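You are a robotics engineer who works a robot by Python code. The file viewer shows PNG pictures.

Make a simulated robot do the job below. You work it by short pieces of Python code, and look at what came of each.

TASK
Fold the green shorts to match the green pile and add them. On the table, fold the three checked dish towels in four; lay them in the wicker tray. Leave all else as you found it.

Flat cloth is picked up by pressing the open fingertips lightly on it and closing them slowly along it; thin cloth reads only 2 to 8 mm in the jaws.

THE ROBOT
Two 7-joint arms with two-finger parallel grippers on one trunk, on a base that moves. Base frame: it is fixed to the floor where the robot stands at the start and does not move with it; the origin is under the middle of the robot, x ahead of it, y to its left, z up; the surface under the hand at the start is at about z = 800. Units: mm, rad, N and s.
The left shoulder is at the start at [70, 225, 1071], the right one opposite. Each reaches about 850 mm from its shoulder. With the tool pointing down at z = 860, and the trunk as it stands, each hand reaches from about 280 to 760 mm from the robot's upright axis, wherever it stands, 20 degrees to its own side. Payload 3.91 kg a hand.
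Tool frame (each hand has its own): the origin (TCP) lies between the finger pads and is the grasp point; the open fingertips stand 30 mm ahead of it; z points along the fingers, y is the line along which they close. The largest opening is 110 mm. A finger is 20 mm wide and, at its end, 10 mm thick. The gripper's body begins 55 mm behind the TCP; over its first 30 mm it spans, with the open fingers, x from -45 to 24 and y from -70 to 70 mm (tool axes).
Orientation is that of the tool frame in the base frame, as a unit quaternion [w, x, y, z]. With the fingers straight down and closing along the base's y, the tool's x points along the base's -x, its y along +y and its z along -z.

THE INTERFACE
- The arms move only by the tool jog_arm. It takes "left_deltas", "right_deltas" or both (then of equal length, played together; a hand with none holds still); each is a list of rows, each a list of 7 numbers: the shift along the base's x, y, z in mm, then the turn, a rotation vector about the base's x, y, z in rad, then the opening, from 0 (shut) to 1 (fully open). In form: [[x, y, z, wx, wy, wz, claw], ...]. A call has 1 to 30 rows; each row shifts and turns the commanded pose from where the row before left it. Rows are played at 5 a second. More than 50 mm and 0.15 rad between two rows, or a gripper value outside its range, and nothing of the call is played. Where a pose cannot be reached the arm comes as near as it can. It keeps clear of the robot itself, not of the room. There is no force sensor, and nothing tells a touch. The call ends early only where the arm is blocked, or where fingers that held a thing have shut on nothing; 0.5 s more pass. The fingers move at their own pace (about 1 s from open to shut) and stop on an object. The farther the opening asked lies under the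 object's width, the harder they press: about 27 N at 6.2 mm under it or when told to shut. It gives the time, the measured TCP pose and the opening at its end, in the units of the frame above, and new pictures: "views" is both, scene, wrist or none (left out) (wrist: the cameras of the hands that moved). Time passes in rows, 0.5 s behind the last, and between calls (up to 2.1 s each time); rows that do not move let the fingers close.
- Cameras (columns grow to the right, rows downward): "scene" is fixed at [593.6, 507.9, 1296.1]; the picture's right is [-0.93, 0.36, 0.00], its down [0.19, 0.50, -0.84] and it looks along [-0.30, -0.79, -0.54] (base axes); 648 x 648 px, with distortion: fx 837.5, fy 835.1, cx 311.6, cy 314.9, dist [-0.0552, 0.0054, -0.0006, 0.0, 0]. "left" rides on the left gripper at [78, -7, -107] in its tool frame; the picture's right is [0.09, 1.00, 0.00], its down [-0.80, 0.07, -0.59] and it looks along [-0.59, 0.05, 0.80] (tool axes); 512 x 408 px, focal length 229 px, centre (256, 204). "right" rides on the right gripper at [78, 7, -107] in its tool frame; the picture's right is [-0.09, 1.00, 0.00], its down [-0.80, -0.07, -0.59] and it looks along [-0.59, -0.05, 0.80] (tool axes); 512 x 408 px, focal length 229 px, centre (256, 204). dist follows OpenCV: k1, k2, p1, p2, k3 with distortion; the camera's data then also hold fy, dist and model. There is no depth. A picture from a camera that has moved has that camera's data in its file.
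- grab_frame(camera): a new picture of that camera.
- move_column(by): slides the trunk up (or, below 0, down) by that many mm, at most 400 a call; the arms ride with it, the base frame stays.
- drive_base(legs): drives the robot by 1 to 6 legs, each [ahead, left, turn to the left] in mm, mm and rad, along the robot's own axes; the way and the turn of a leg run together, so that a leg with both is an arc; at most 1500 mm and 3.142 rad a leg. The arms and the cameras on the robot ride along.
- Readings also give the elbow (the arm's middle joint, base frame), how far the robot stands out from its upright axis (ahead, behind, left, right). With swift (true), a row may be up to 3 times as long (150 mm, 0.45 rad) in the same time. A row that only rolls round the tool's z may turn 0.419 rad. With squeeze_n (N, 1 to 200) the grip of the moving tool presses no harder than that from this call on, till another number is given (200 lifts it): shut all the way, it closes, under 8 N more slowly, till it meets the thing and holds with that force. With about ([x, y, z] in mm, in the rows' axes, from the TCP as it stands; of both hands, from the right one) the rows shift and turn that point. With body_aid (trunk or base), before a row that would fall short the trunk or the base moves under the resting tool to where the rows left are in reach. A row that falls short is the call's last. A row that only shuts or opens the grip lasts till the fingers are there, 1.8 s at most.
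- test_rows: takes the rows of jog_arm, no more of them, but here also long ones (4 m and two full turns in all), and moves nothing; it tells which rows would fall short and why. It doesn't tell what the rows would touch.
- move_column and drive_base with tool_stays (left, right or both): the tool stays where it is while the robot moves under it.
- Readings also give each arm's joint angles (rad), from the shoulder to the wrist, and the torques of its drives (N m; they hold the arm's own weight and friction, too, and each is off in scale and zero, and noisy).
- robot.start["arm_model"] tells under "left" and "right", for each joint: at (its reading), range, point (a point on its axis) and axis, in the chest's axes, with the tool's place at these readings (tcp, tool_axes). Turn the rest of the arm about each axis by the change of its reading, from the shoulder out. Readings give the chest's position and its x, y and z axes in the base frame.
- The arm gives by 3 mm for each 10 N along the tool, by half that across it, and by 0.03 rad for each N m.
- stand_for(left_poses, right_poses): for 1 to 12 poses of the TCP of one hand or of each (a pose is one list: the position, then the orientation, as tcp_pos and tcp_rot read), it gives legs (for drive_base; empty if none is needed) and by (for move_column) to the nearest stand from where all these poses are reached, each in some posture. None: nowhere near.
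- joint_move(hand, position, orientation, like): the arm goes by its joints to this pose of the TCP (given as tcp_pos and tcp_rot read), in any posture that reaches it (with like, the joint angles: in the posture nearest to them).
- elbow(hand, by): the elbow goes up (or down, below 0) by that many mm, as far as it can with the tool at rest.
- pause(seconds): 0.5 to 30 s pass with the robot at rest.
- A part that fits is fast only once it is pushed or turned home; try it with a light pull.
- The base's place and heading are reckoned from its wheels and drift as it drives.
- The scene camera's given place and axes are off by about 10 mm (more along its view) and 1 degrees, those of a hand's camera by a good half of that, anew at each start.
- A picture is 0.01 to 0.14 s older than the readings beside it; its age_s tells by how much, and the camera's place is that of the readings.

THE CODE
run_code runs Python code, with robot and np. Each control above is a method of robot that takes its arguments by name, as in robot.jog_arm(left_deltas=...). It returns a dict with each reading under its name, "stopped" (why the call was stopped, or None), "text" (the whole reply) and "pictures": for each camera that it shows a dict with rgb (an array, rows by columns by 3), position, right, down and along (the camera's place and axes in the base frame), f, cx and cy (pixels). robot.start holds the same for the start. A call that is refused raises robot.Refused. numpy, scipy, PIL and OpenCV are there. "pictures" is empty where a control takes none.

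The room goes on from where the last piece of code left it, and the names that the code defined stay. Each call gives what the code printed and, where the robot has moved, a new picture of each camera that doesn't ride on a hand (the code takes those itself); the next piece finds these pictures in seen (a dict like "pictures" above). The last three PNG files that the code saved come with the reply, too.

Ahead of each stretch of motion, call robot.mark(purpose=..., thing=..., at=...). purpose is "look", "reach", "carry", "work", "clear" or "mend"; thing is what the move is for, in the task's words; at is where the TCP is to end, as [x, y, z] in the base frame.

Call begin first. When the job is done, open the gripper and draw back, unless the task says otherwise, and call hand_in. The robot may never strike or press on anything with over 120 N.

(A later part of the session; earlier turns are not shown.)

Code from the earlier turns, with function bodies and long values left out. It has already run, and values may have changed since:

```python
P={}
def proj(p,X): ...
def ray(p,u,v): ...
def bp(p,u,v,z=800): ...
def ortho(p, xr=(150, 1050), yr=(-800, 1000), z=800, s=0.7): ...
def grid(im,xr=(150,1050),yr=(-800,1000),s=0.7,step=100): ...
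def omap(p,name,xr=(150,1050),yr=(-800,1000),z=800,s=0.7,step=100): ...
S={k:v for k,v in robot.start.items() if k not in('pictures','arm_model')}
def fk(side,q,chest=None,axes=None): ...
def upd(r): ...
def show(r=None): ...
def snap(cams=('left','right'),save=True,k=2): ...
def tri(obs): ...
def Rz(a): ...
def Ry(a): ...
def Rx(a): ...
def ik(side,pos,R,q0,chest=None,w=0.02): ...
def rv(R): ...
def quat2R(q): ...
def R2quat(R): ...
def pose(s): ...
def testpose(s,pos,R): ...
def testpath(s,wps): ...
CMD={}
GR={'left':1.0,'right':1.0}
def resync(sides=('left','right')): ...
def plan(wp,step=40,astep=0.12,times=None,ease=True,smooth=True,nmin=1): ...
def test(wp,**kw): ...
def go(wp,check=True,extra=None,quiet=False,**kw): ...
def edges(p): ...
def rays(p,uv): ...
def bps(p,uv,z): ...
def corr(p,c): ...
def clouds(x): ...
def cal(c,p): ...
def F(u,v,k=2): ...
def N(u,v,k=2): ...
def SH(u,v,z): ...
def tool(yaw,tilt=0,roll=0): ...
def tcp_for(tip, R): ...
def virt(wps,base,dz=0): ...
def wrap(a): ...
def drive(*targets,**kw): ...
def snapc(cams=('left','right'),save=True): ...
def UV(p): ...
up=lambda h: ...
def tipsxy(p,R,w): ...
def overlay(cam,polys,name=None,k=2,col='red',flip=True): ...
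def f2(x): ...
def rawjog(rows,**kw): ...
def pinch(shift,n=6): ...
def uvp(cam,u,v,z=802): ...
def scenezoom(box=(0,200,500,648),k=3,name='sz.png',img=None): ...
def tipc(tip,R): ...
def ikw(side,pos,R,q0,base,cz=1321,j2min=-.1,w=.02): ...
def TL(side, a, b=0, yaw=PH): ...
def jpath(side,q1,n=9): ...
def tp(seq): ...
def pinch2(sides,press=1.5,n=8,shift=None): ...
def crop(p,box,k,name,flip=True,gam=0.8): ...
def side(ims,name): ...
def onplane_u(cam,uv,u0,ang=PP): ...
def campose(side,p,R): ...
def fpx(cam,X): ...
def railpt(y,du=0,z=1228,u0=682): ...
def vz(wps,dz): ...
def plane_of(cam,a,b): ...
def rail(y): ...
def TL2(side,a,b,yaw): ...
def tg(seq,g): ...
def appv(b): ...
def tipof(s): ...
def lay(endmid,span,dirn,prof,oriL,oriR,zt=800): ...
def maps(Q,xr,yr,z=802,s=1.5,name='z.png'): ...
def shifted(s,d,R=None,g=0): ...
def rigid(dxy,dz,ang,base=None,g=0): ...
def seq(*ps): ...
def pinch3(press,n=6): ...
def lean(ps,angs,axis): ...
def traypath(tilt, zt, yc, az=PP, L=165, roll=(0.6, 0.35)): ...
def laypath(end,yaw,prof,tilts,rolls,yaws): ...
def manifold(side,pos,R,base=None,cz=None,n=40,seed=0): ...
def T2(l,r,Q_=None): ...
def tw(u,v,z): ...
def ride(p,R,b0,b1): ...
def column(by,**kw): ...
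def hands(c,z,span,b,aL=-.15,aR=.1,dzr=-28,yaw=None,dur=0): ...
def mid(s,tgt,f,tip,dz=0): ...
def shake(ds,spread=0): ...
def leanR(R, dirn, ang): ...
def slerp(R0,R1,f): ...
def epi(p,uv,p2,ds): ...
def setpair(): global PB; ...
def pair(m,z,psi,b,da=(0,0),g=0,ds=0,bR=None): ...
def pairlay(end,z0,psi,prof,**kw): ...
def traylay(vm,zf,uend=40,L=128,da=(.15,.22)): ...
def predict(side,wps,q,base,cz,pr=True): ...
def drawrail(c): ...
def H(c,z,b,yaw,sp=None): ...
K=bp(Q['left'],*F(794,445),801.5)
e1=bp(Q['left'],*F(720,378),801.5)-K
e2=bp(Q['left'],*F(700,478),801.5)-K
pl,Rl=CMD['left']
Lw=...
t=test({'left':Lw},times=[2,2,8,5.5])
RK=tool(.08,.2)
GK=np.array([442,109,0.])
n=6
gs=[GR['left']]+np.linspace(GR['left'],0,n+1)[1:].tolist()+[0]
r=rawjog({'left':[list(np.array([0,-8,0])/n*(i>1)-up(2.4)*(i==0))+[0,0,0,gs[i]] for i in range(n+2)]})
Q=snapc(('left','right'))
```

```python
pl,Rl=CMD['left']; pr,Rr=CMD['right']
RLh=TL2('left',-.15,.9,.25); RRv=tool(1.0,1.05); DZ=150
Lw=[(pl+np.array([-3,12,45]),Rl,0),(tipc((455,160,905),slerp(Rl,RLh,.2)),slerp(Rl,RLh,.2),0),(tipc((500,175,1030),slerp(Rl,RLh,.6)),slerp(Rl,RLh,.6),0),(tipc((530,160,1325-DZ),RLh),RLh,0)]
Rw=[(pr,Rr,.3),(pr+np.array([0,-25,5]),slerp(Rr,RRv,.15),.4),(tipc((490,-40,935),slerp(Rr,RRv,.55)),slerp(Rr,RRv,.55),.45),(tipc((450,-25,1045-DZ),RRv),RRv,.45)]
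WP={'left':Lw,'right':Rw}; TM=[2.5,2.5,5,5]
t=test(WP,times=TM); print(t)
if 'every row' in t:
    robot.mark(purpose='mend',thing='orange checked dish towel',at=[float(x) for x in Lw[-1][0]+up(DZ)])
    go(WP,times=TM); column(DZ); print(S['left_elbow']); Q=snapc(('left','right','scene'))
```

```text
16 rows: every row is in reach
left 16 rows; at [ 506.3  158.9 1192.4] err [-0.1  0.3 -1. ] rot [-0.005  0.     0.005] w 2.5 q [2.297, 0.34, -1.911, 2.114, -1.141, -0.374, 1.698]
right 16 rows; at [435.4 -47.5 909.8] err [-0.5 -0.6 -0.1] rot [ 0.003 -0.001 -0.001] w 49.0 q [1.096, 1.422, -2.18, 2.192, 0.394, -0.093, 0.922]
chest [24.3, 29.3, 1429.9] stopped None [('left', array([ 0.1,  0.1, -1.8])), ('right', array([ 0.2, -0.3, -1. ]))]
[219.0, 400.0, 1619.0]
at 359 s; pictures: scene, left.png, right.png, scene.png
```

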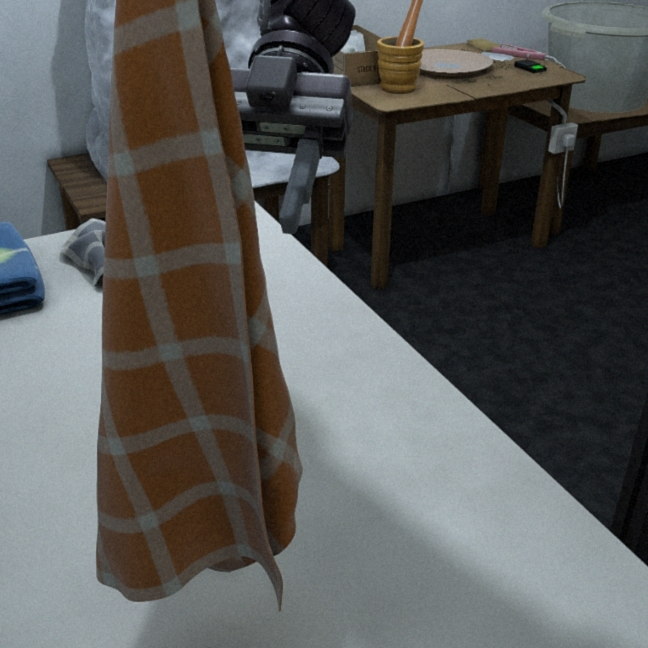

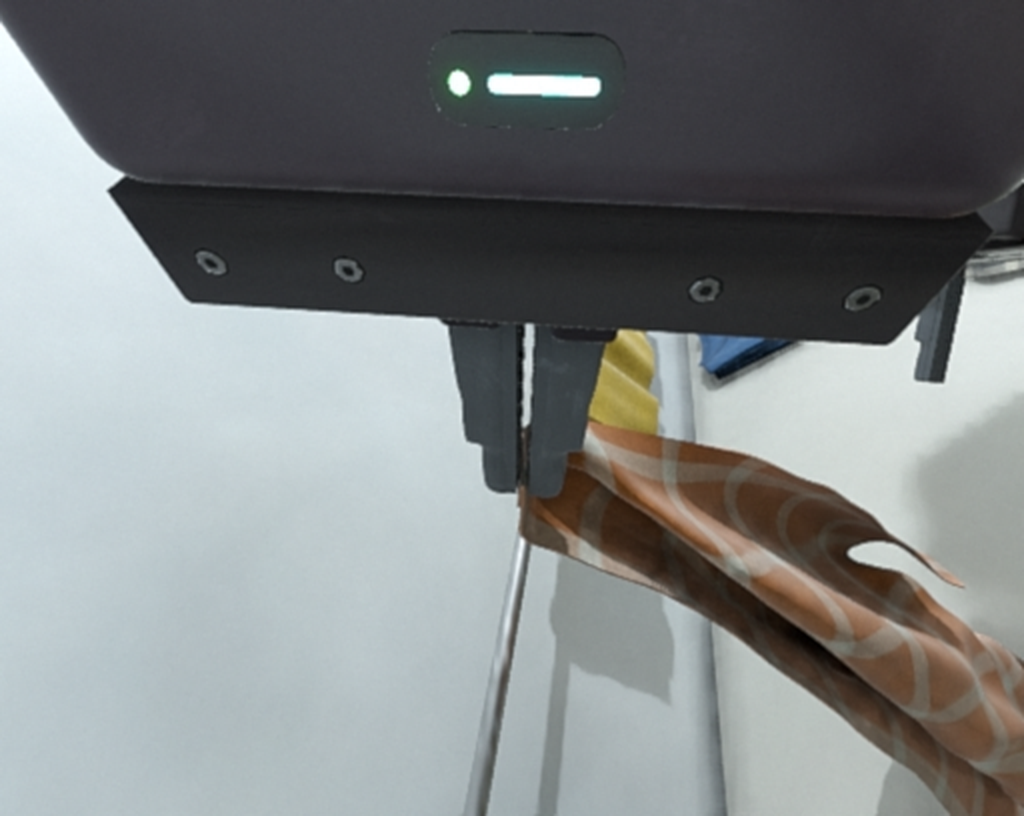

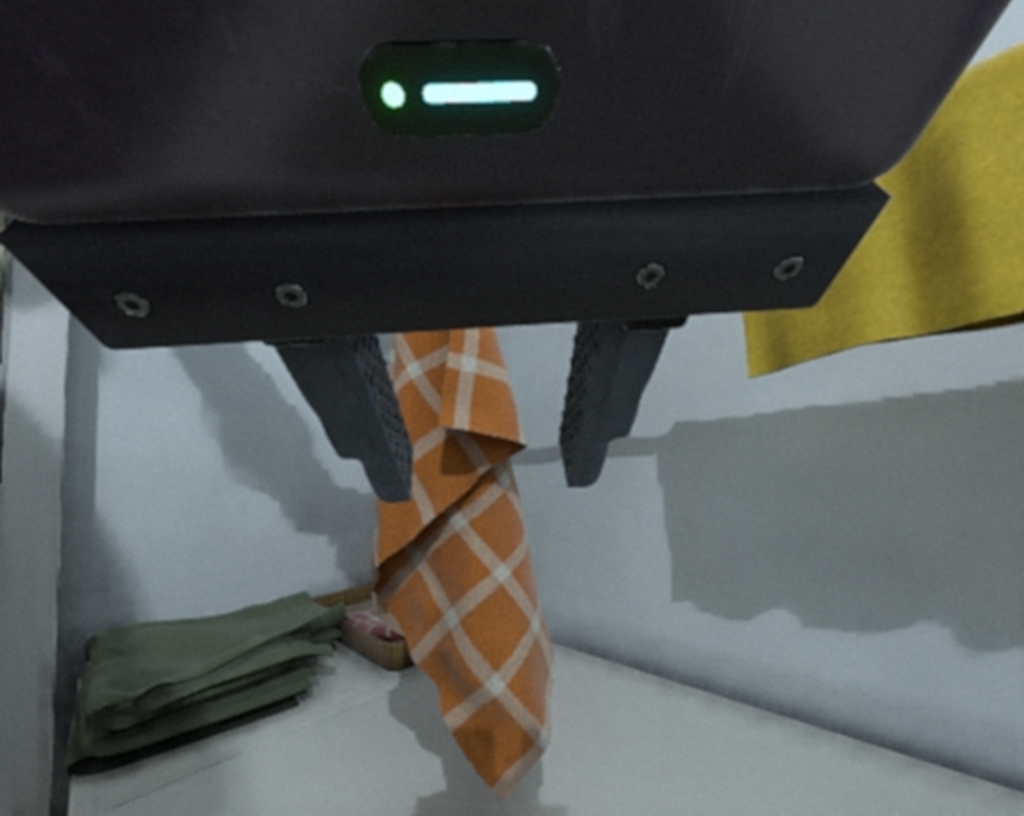

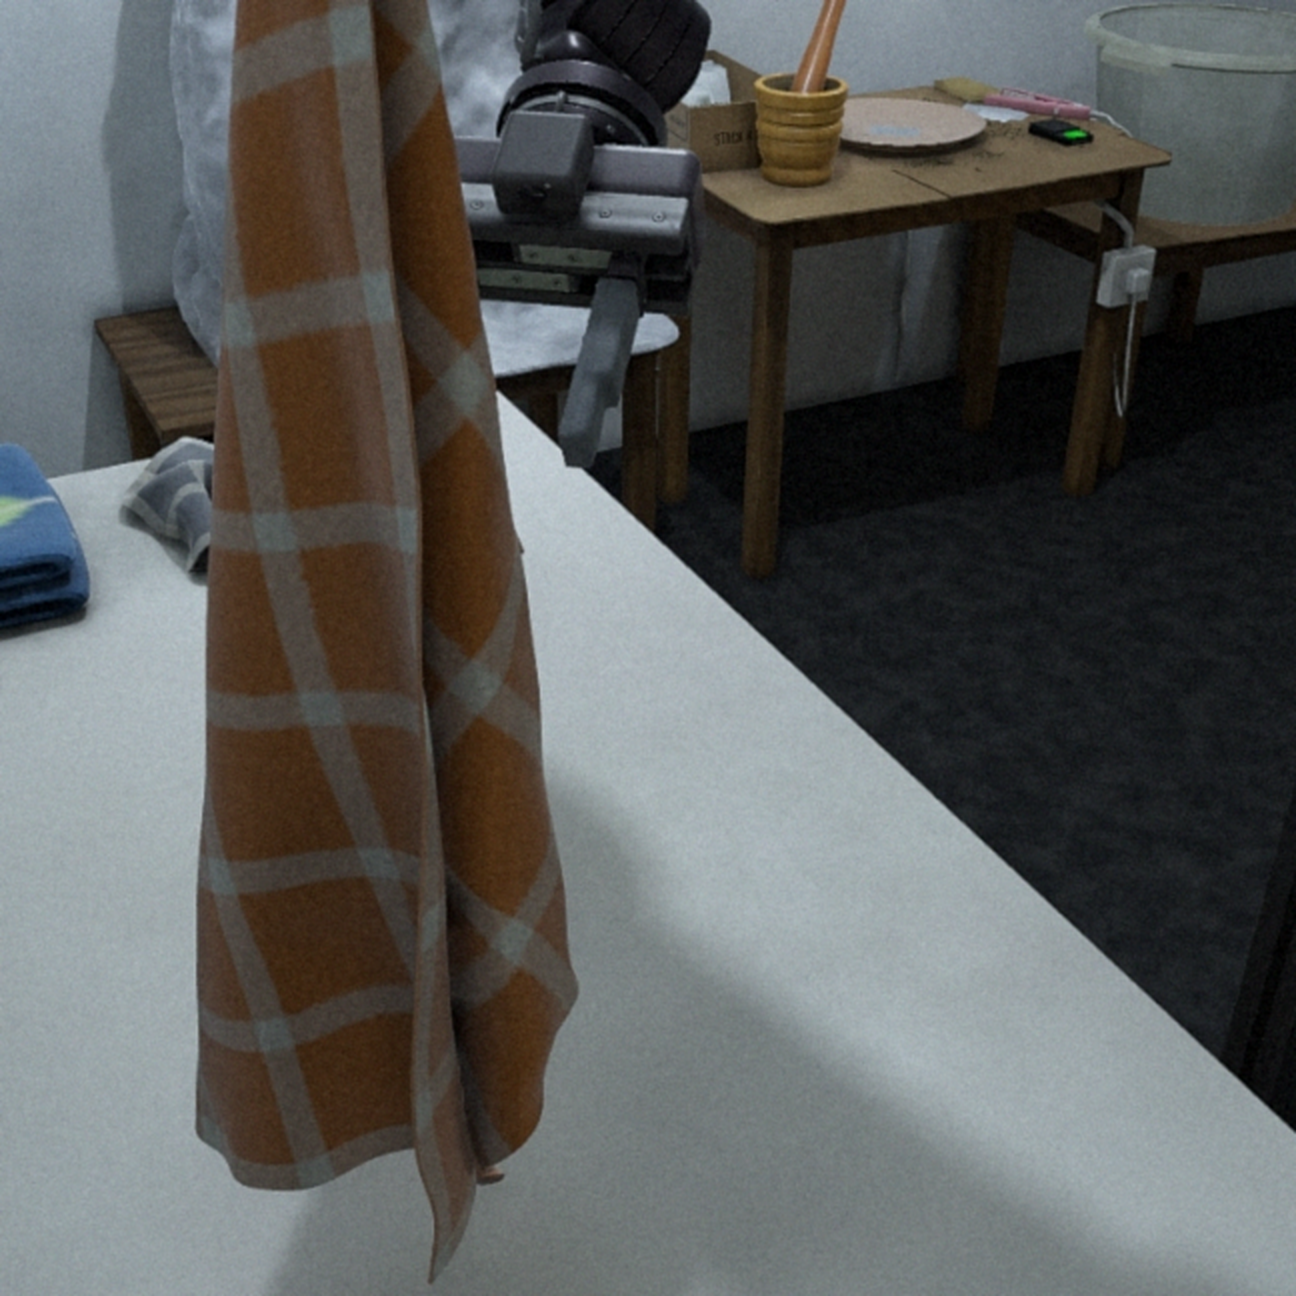

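```python
print(T2((965,586),(440,428)), tri([(Q['right'],*F(440,428)),(Q['scene'],261,276)]))
print('curl',T2((848,552),(526,445)))
for uv in [(448,357),(468,362),(461,430)]:
    print(uv); epi(Q['right'],F(*uv),Q['left'],range(260,320,15))
crop(P['left'],(700,420,1020,660),4,'a.png',gam=.6); crop(P['right'],(360,310,580,520),4,'b.png',gam=.9)
```

```text
(array([ 492. ,  106.7, 1066.8]), [array([11. ,  4.6]), array([ 6.7, -3. ])]) (array([ 481.724,   81.582, 1065.155]), [array([ 5.4, -2.5]), array([-10.2,  -4.2])])
curl (array([ 544.7,   80.2, 1053.3]), [array([3. , 1.8]), array([ 2.4, -1.7])])
(448, 357)
[ 489.   66. 1106.] [904. 479.]
[ 496.   79. 1110.] [890. 500.]
[ 503.   92. 1113.] [877. 520.]
[ 510.  105. 1117.] [863. 541.]
(468, 362)
[ 498.   62. 1103.] [884. 478.]
[ 506.   74. 1106.] [870. 497.]
[ 514.   87. 1109.] [856. 517.]
[ 521.   99. 1113.] [841. 537.]
(461, 430)
[ 496.   70. 1065.] [921. 517.]
[ 503.   83. 1066.] [909. 538.]
[ 510.   96. 1068.] [898. 559.]
[ 518.  109. 1069.] [886. 581.]
at 359 s; pictures: a.png, b.png
```

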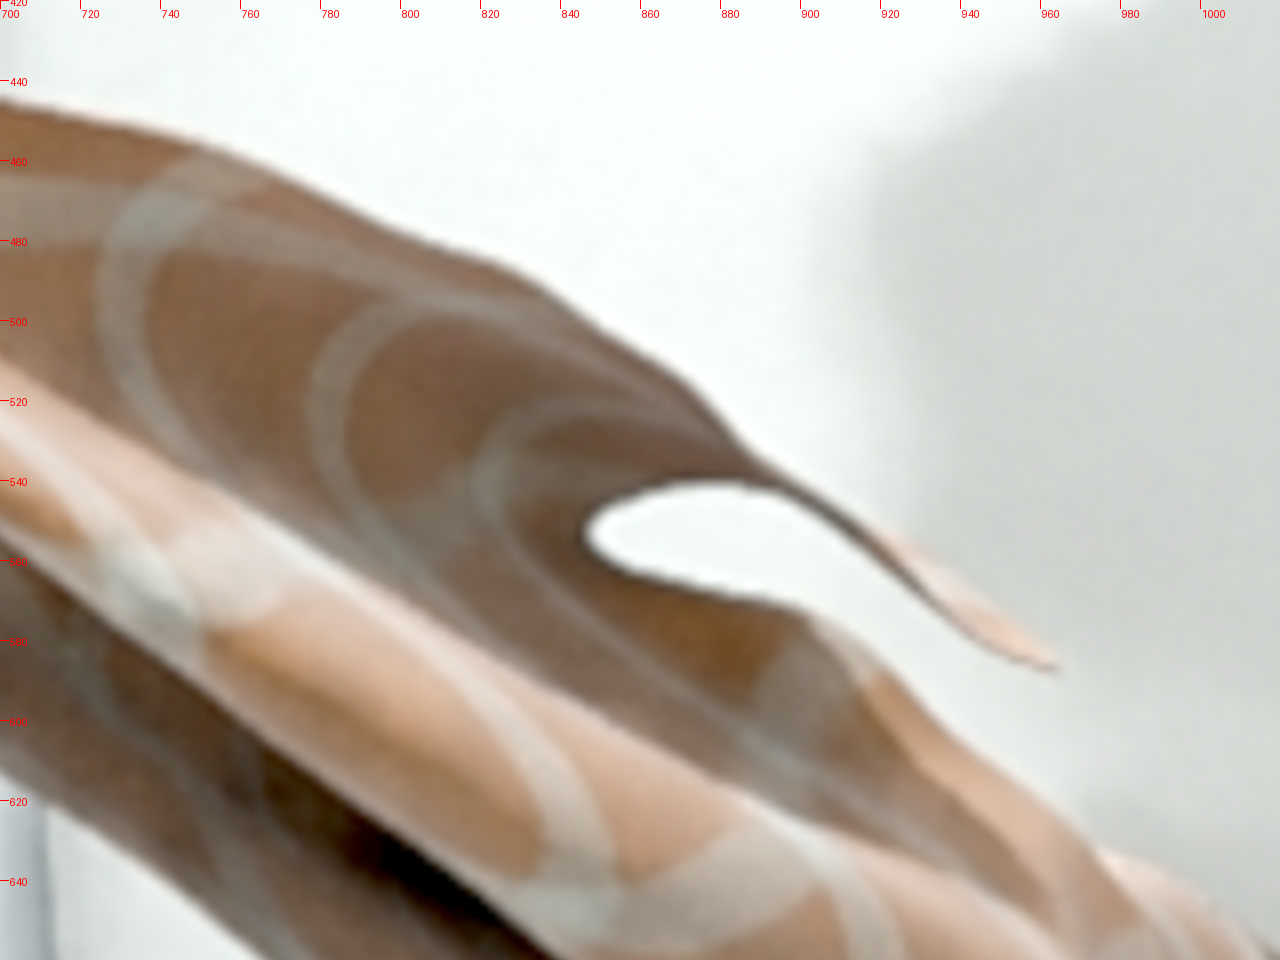

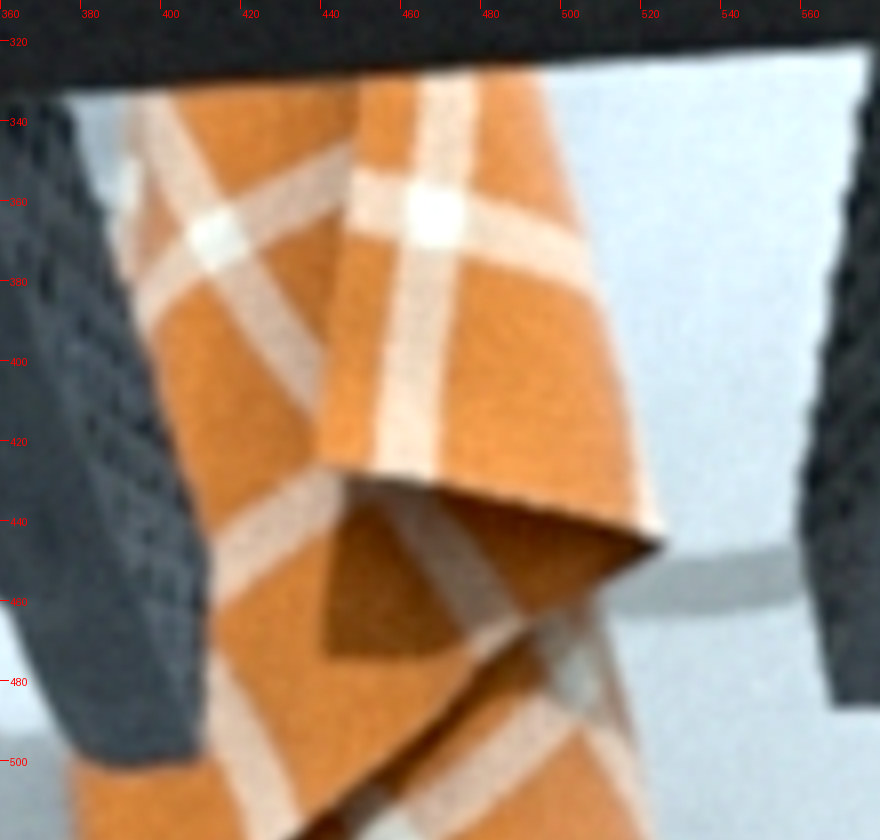

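```python
Q=snapc(('left','right','scene'),save=False)
crop(P['left'],(700,420,1020,660),4,'a.png',gam=.6); crop(P['right'],(360,310,580,520),4,'b.png',gam=.9)
```

```text
at 363 s; pictures: a.png, b.png
```

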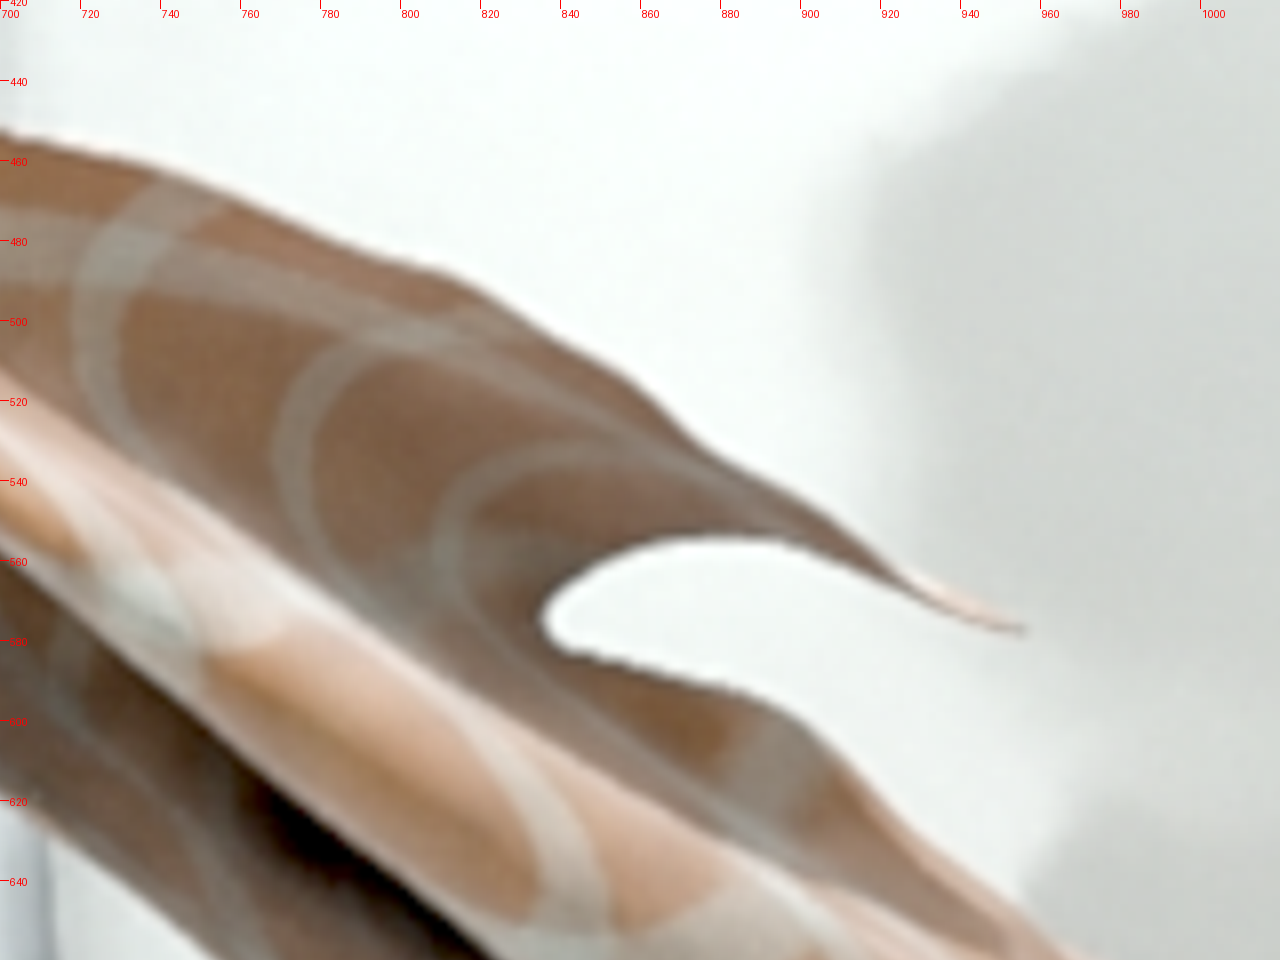

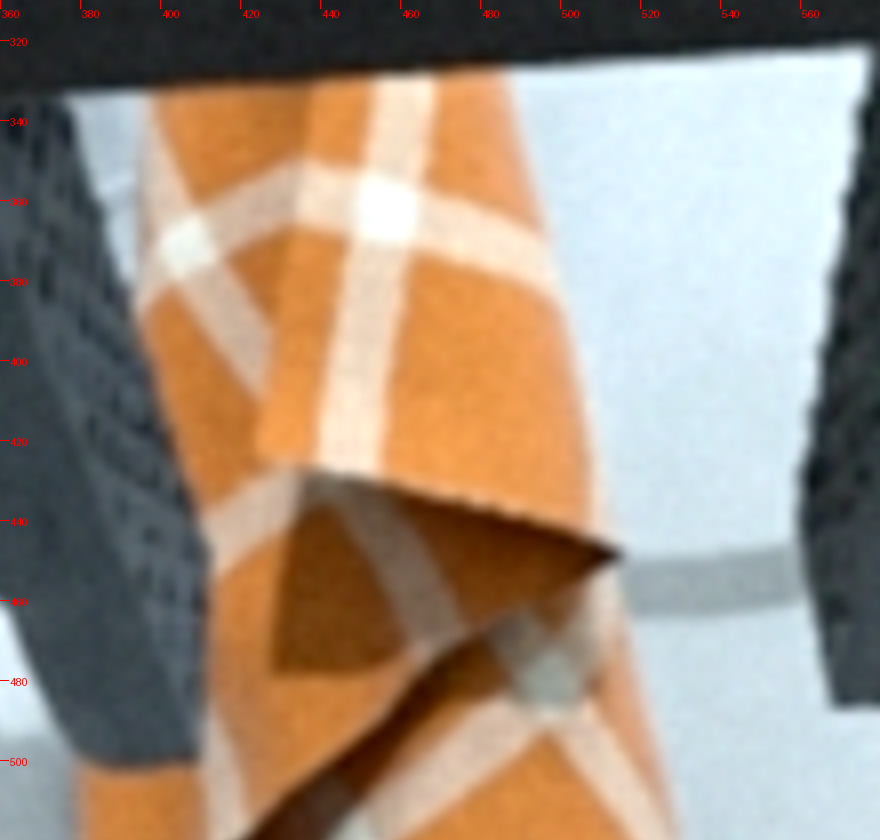

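```python
print(T2((957,578),(424,426)),T2((836,574),(515,447)))
RG=tool(.36,1.3); G=np.array([513,101,1079.])
R1=slerp(CMD['right'][1],RG,.75)
WP={'right':[(tipc(G-62*RG[:,2]+[0,-35,0],R1),R1,.38),(tipc(G-50*RG[:,2]+[0,6,0],RG),RG,.34)]}
robot.mark(purpose='mend',thing='orange checked dish towel',at=[float(x) for x in tipc(G,RG)])
go(WP); Q=snapc(('left','right'))
print([ (np.array([512,408])-proj(Q['right'],X)[0])*2 for X in (G,[488,104,1067])])
```

```text
(array([ 488.1,  107.5, 1070.9]), [array([3.3, 1.3]), array([ 2. , -0.9])]) (array([ 551.2,   97.1, 1054.6]), [array([0.9, 0.5]), array([ 0.7, -0.4])])
right 7 rows; at [ 440.5   79.2 1100.4] err [-0.4 -0.6  0. ] rot [0.    0.    0.002] w 37.0 q [0.408, 0.579, -1.686, 2.033, 1.466, -0.602, 0.187]
[array([506.184, 522.274]), array([478.247, 551.045])]
at 366 s; pictures: scene, left.png, right.png
```

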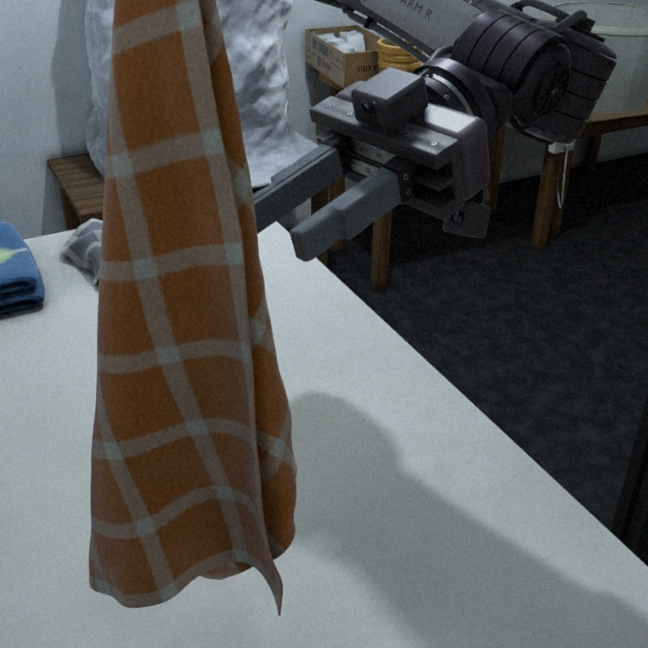

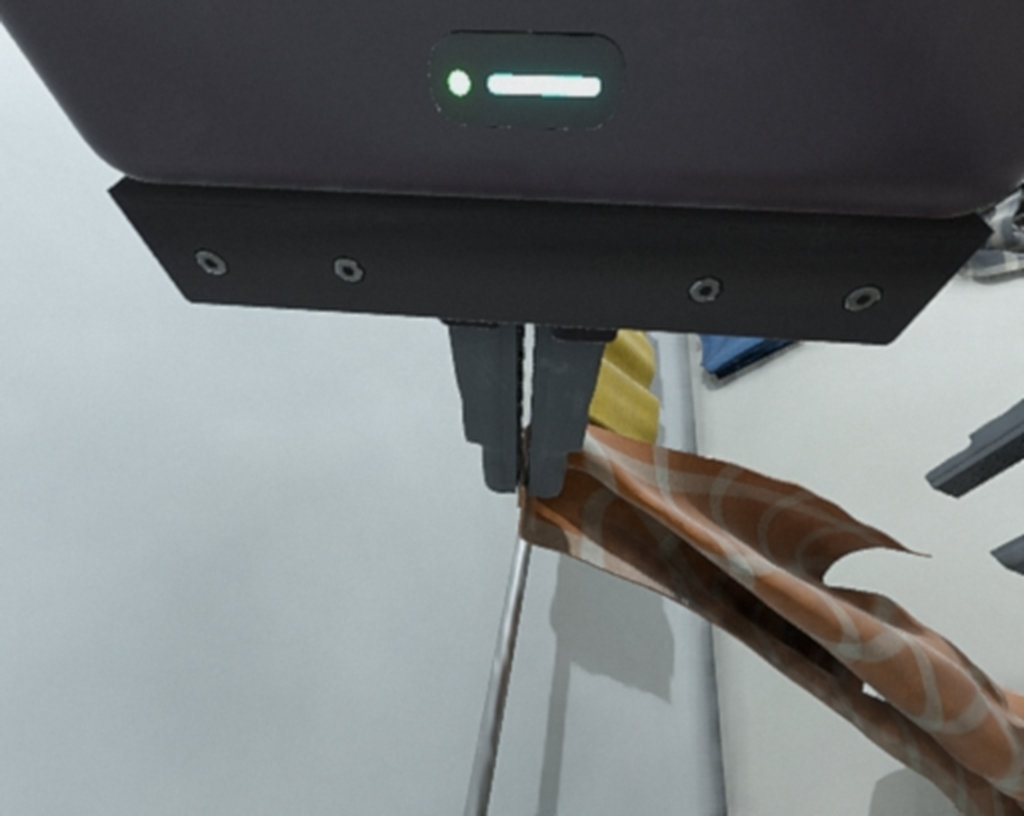

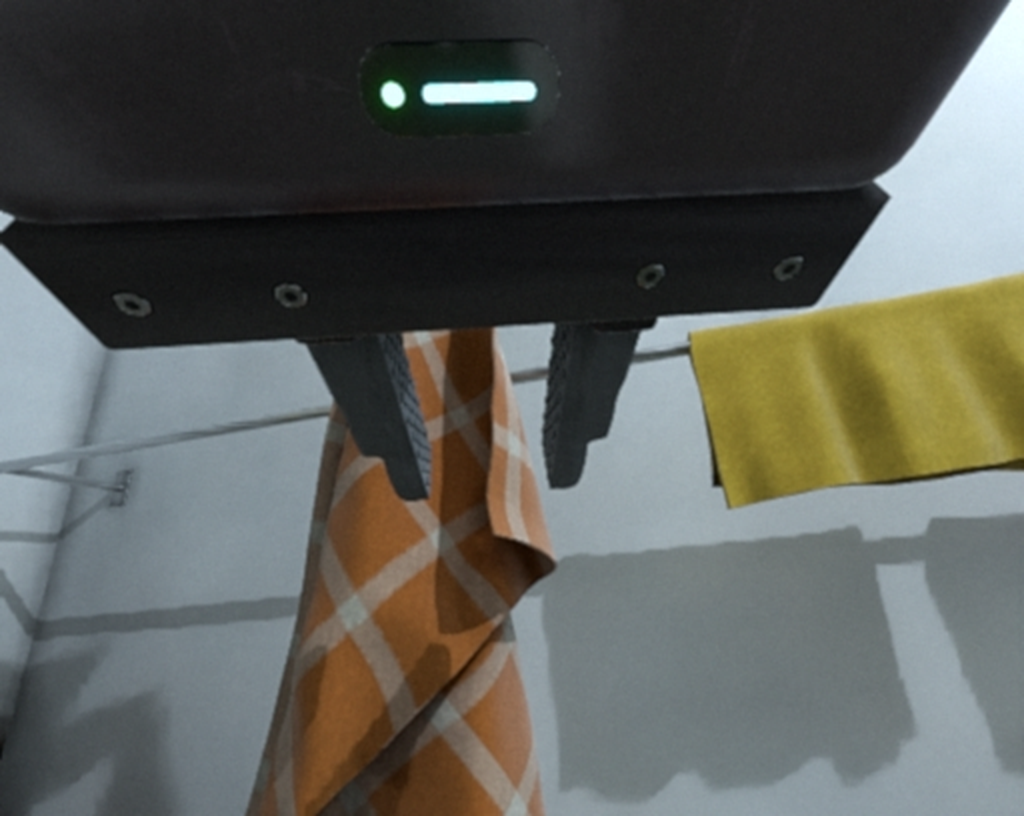

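```python
import inspect
show()
```

```text
left [506.1, 159.1, 1342.3] [0.32, 0.574, 0.691, 0.3] w 2.5 q [2.309, 0.335, -1.922, 2.117, -1.133, -0.367, 1.705]
right [440.5, 79.2, 1100.4] [0.595, -0.143, 0.783, 0.109] w 37.0 q [0.408, 0.579, -1.686, 2.033, 1.466, -0.602, 0.187]
base [17.5, 29.7, 0.262] chest [23.8, 30.1, 1429.5] t 364.9 stopped None
at 366 s; pictures: none, as the robot has not moved
```

```python
Q=snapc(('right','scene'))
print(G,RG.round(2),tipof('right'),tipof('left'))
for X in [G,G+RG[:,2]*8]: print(proj(Q['right'],X))
```

```text
[ 513.  101. 1079.] [[-0.25 -0.35  0.9 ]
 [-0.09  0.94  0.34]
 [-0.96  0.   -0.27]] [ 467.91    90.028 1092.375] [ 530.  160. 1325.]
(array([258.908, 146.863]), np.float64(191.92633619647754))
(array([258.838, 143.226]), np.float64(198.35513777146576))
at 366 s; pictures: right.png, scene.png
```

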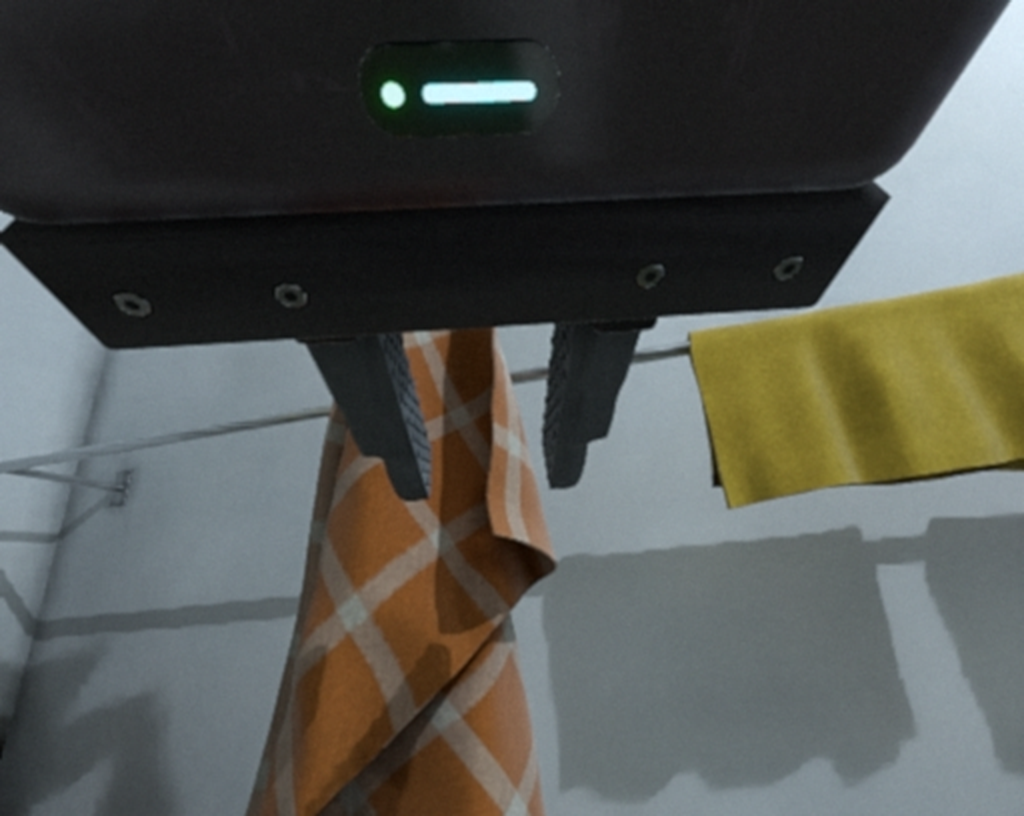

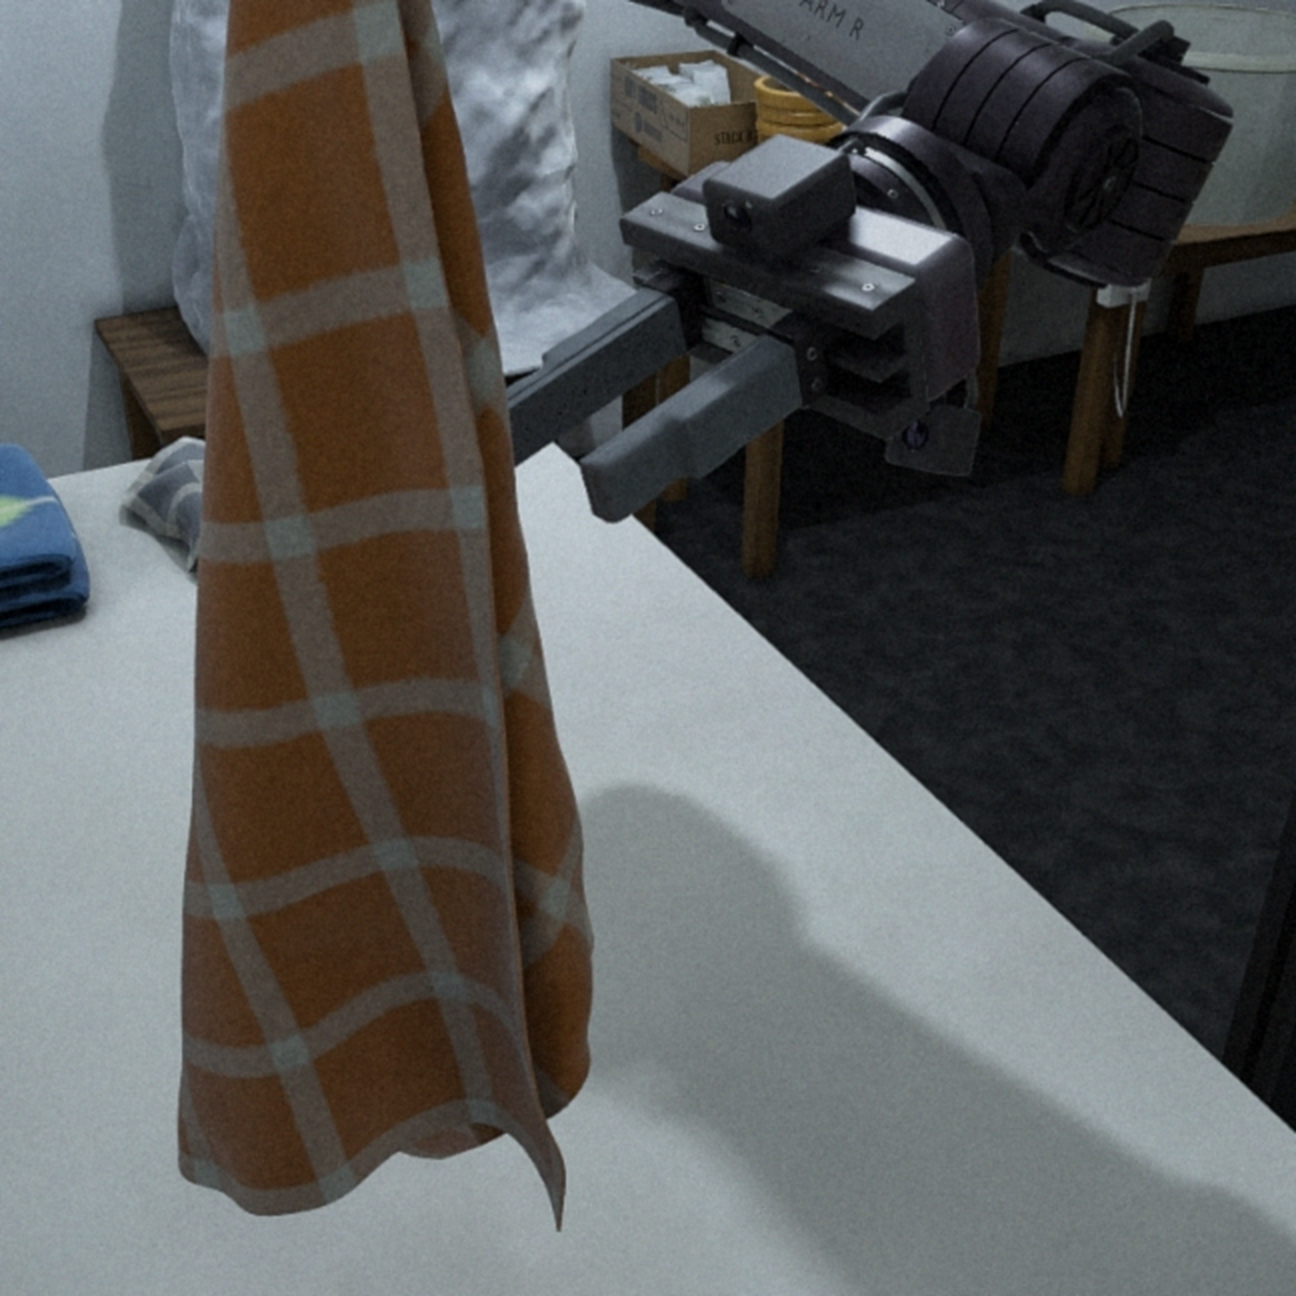

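```python
G2=G+RG[:,2]*6+up(4)
robot.mark(purpose='mend',thing='orange checked dish towel',at=[float(x) for x in tipc(G2,RG)])
go({'right':[(tipc(G2,RG),RG,.32),(tipc(G2,RG),RG,0),(tipc(G2,RG),RG,0)]},times=[3,3,1.5],ease=False)
print(np.linalg.norm(tipof('left')-tipof('right')))
Q=snapc(('right','left','scene'))
```

```text
right 8 rows; at [ 491.1   92.1 1088.9] err [-0.3 -0.8 -0.5] rot [-0.001 -0.001  0.   ] w 2.0 q [0.377, 0.581, -1.496, 1.922, 1.213, -0.621, 0.33]
250.44466460009988
at 368 s; pictures: scene, right.png, left.png, scene.png
```

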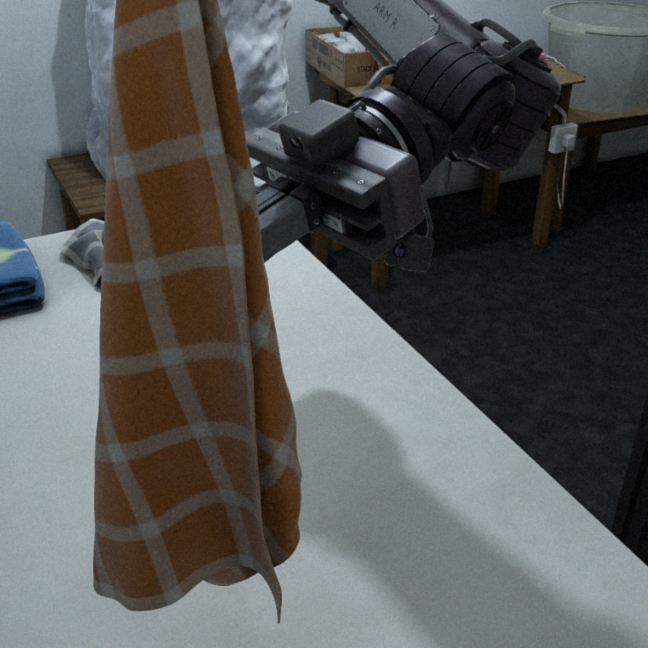

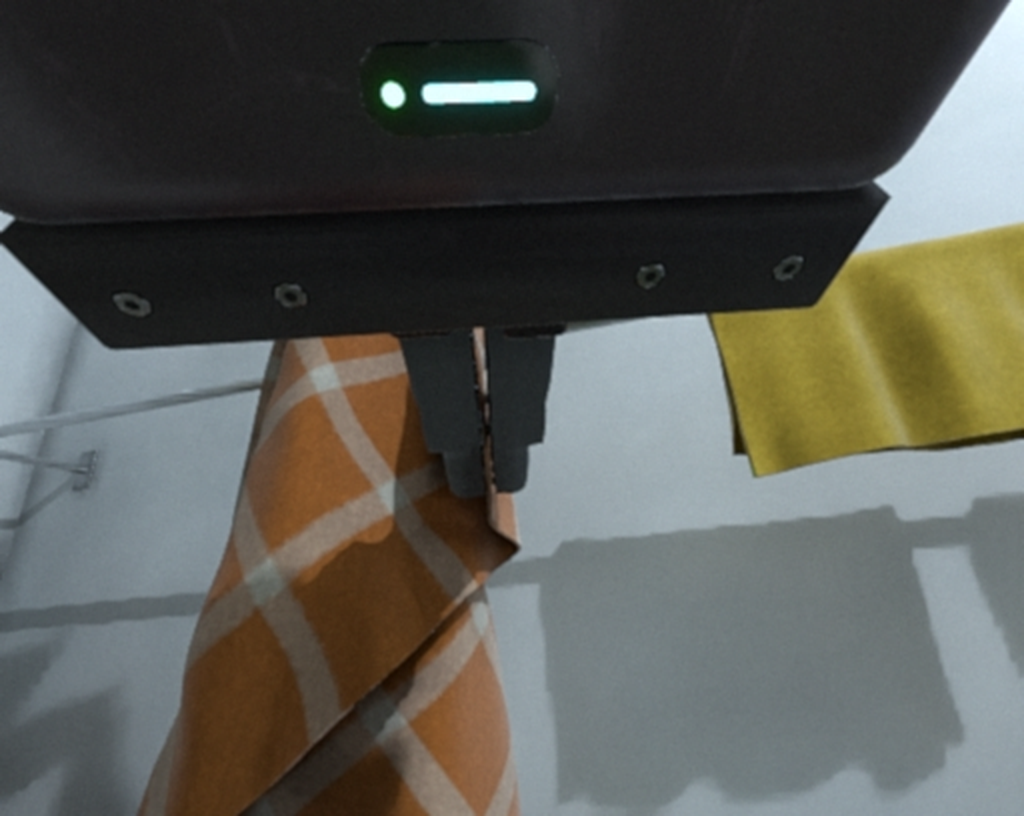

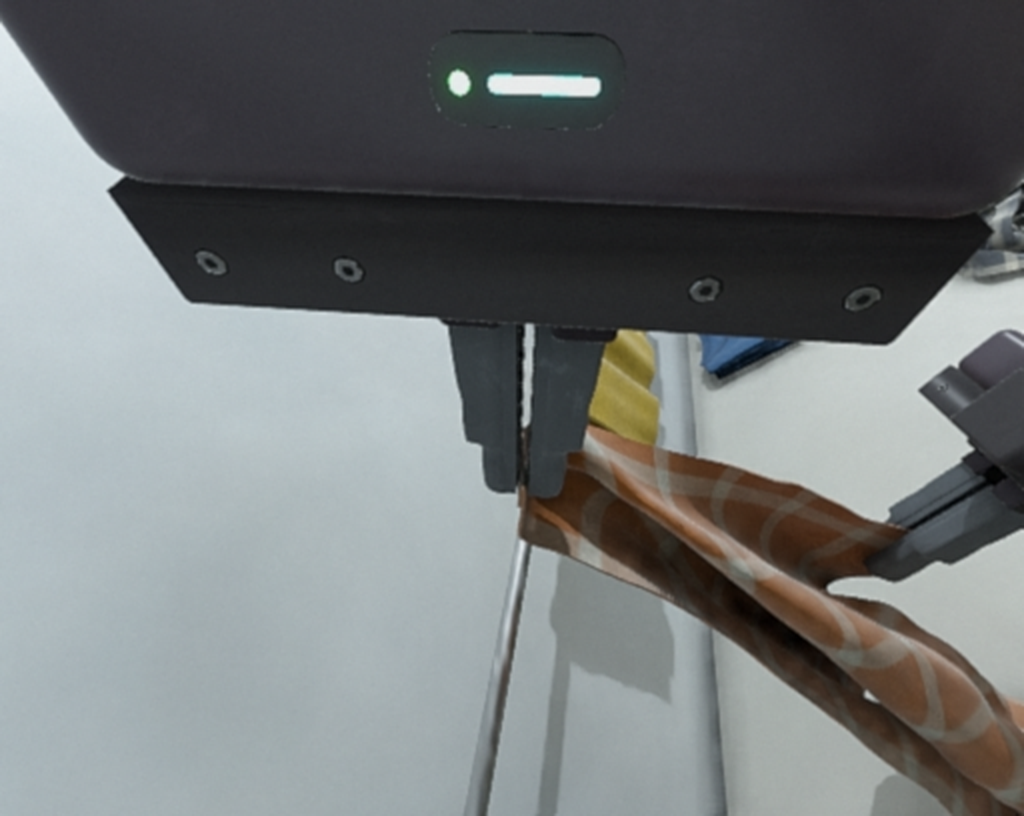

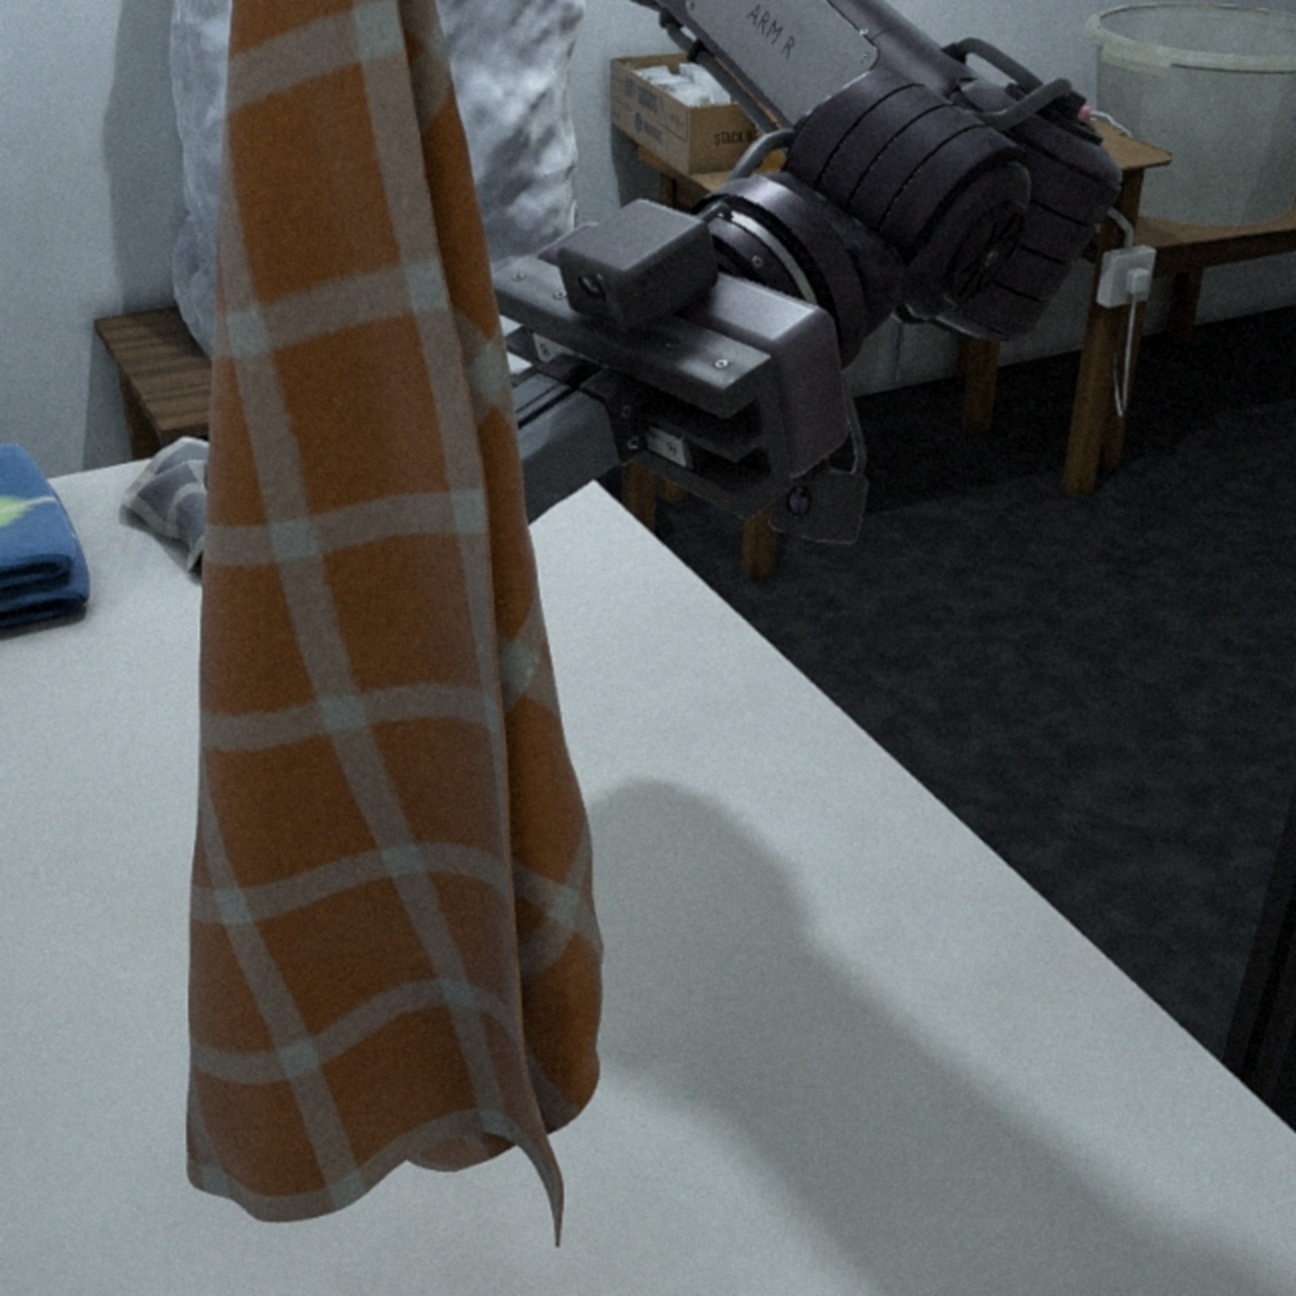

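```python
YW=.5; uu=Rz(YW)@np.array([1.,0,0]); vv=Rz(YW)@np.array([0,1.,0]); C0=np.array([552,170,0.])
H1=hands(C0,1230,256,.75,aL=-.1,aR=.15,dzr=0)
wp={'left':[mid('left',H1,.5,(512,225,1320)),H1['left']],'right':[mid('right',H1,.55,(585,55,1165)),H1['right']]}
rows,poses=plan(wp,step=30)
print([round(float(np.linalg.norm((a[0]+30*a[1][:,2])-(b[0]+30*b[1][:,2]))),0) for a,b in zip(poses['left'],poses['right'])])
print(test(wp,step=30))
```

```text
[246.0, 241.0, 238.0, 237.0, 237.0, 237.0, 239.0, 240.0, 242.0, 241.0, 240.0, 240.0, 241.0, 245.0, 252.0, 256.0]
16 rows: every row is in reach
at 368 s; pictures: scene
```

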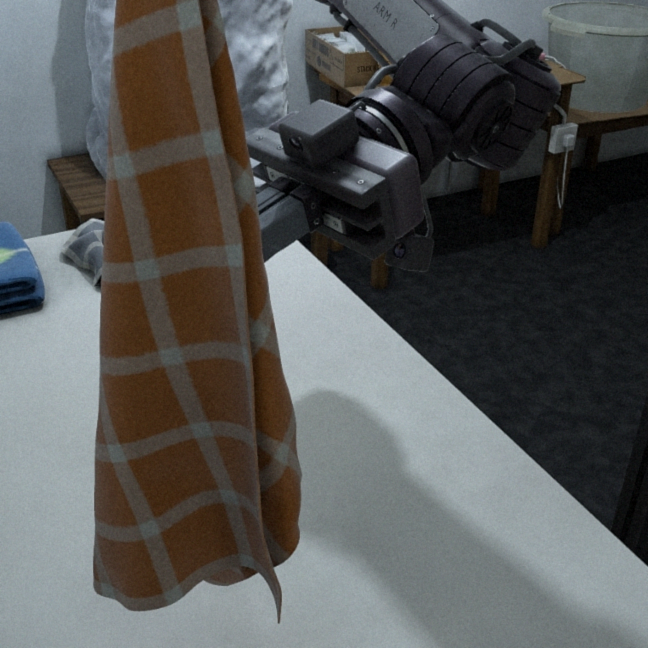

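```python
robot.mark(purpose='mend',thing='orange checked dish towel',at=[float(x) for x in H1['right'][0]])
go(wp,step=30)
Q=snapc(('right','left','scene'))
```

```text
left 16 rows; at [ 471.3  275.8 1251.4] err [-0.   0.6 -0.4] rot [-0.003 -0.003 -0.003] w 2.5 q [2.206, 0.518, -2.114, 2.211, -1.192, -0.435, 1.826]
right 16 rows; at [ 597.2   43.4 1251.3] err [-0.6 -0.6 -0.4] rot [-0.002  0.002 -0.001] w 2.0 q [1.285, 0.96, -1.154, 2.007, -1.107, -0.436, 0.539]
at 374 s; pictures: scene, right.png, left.png, scene.png
```

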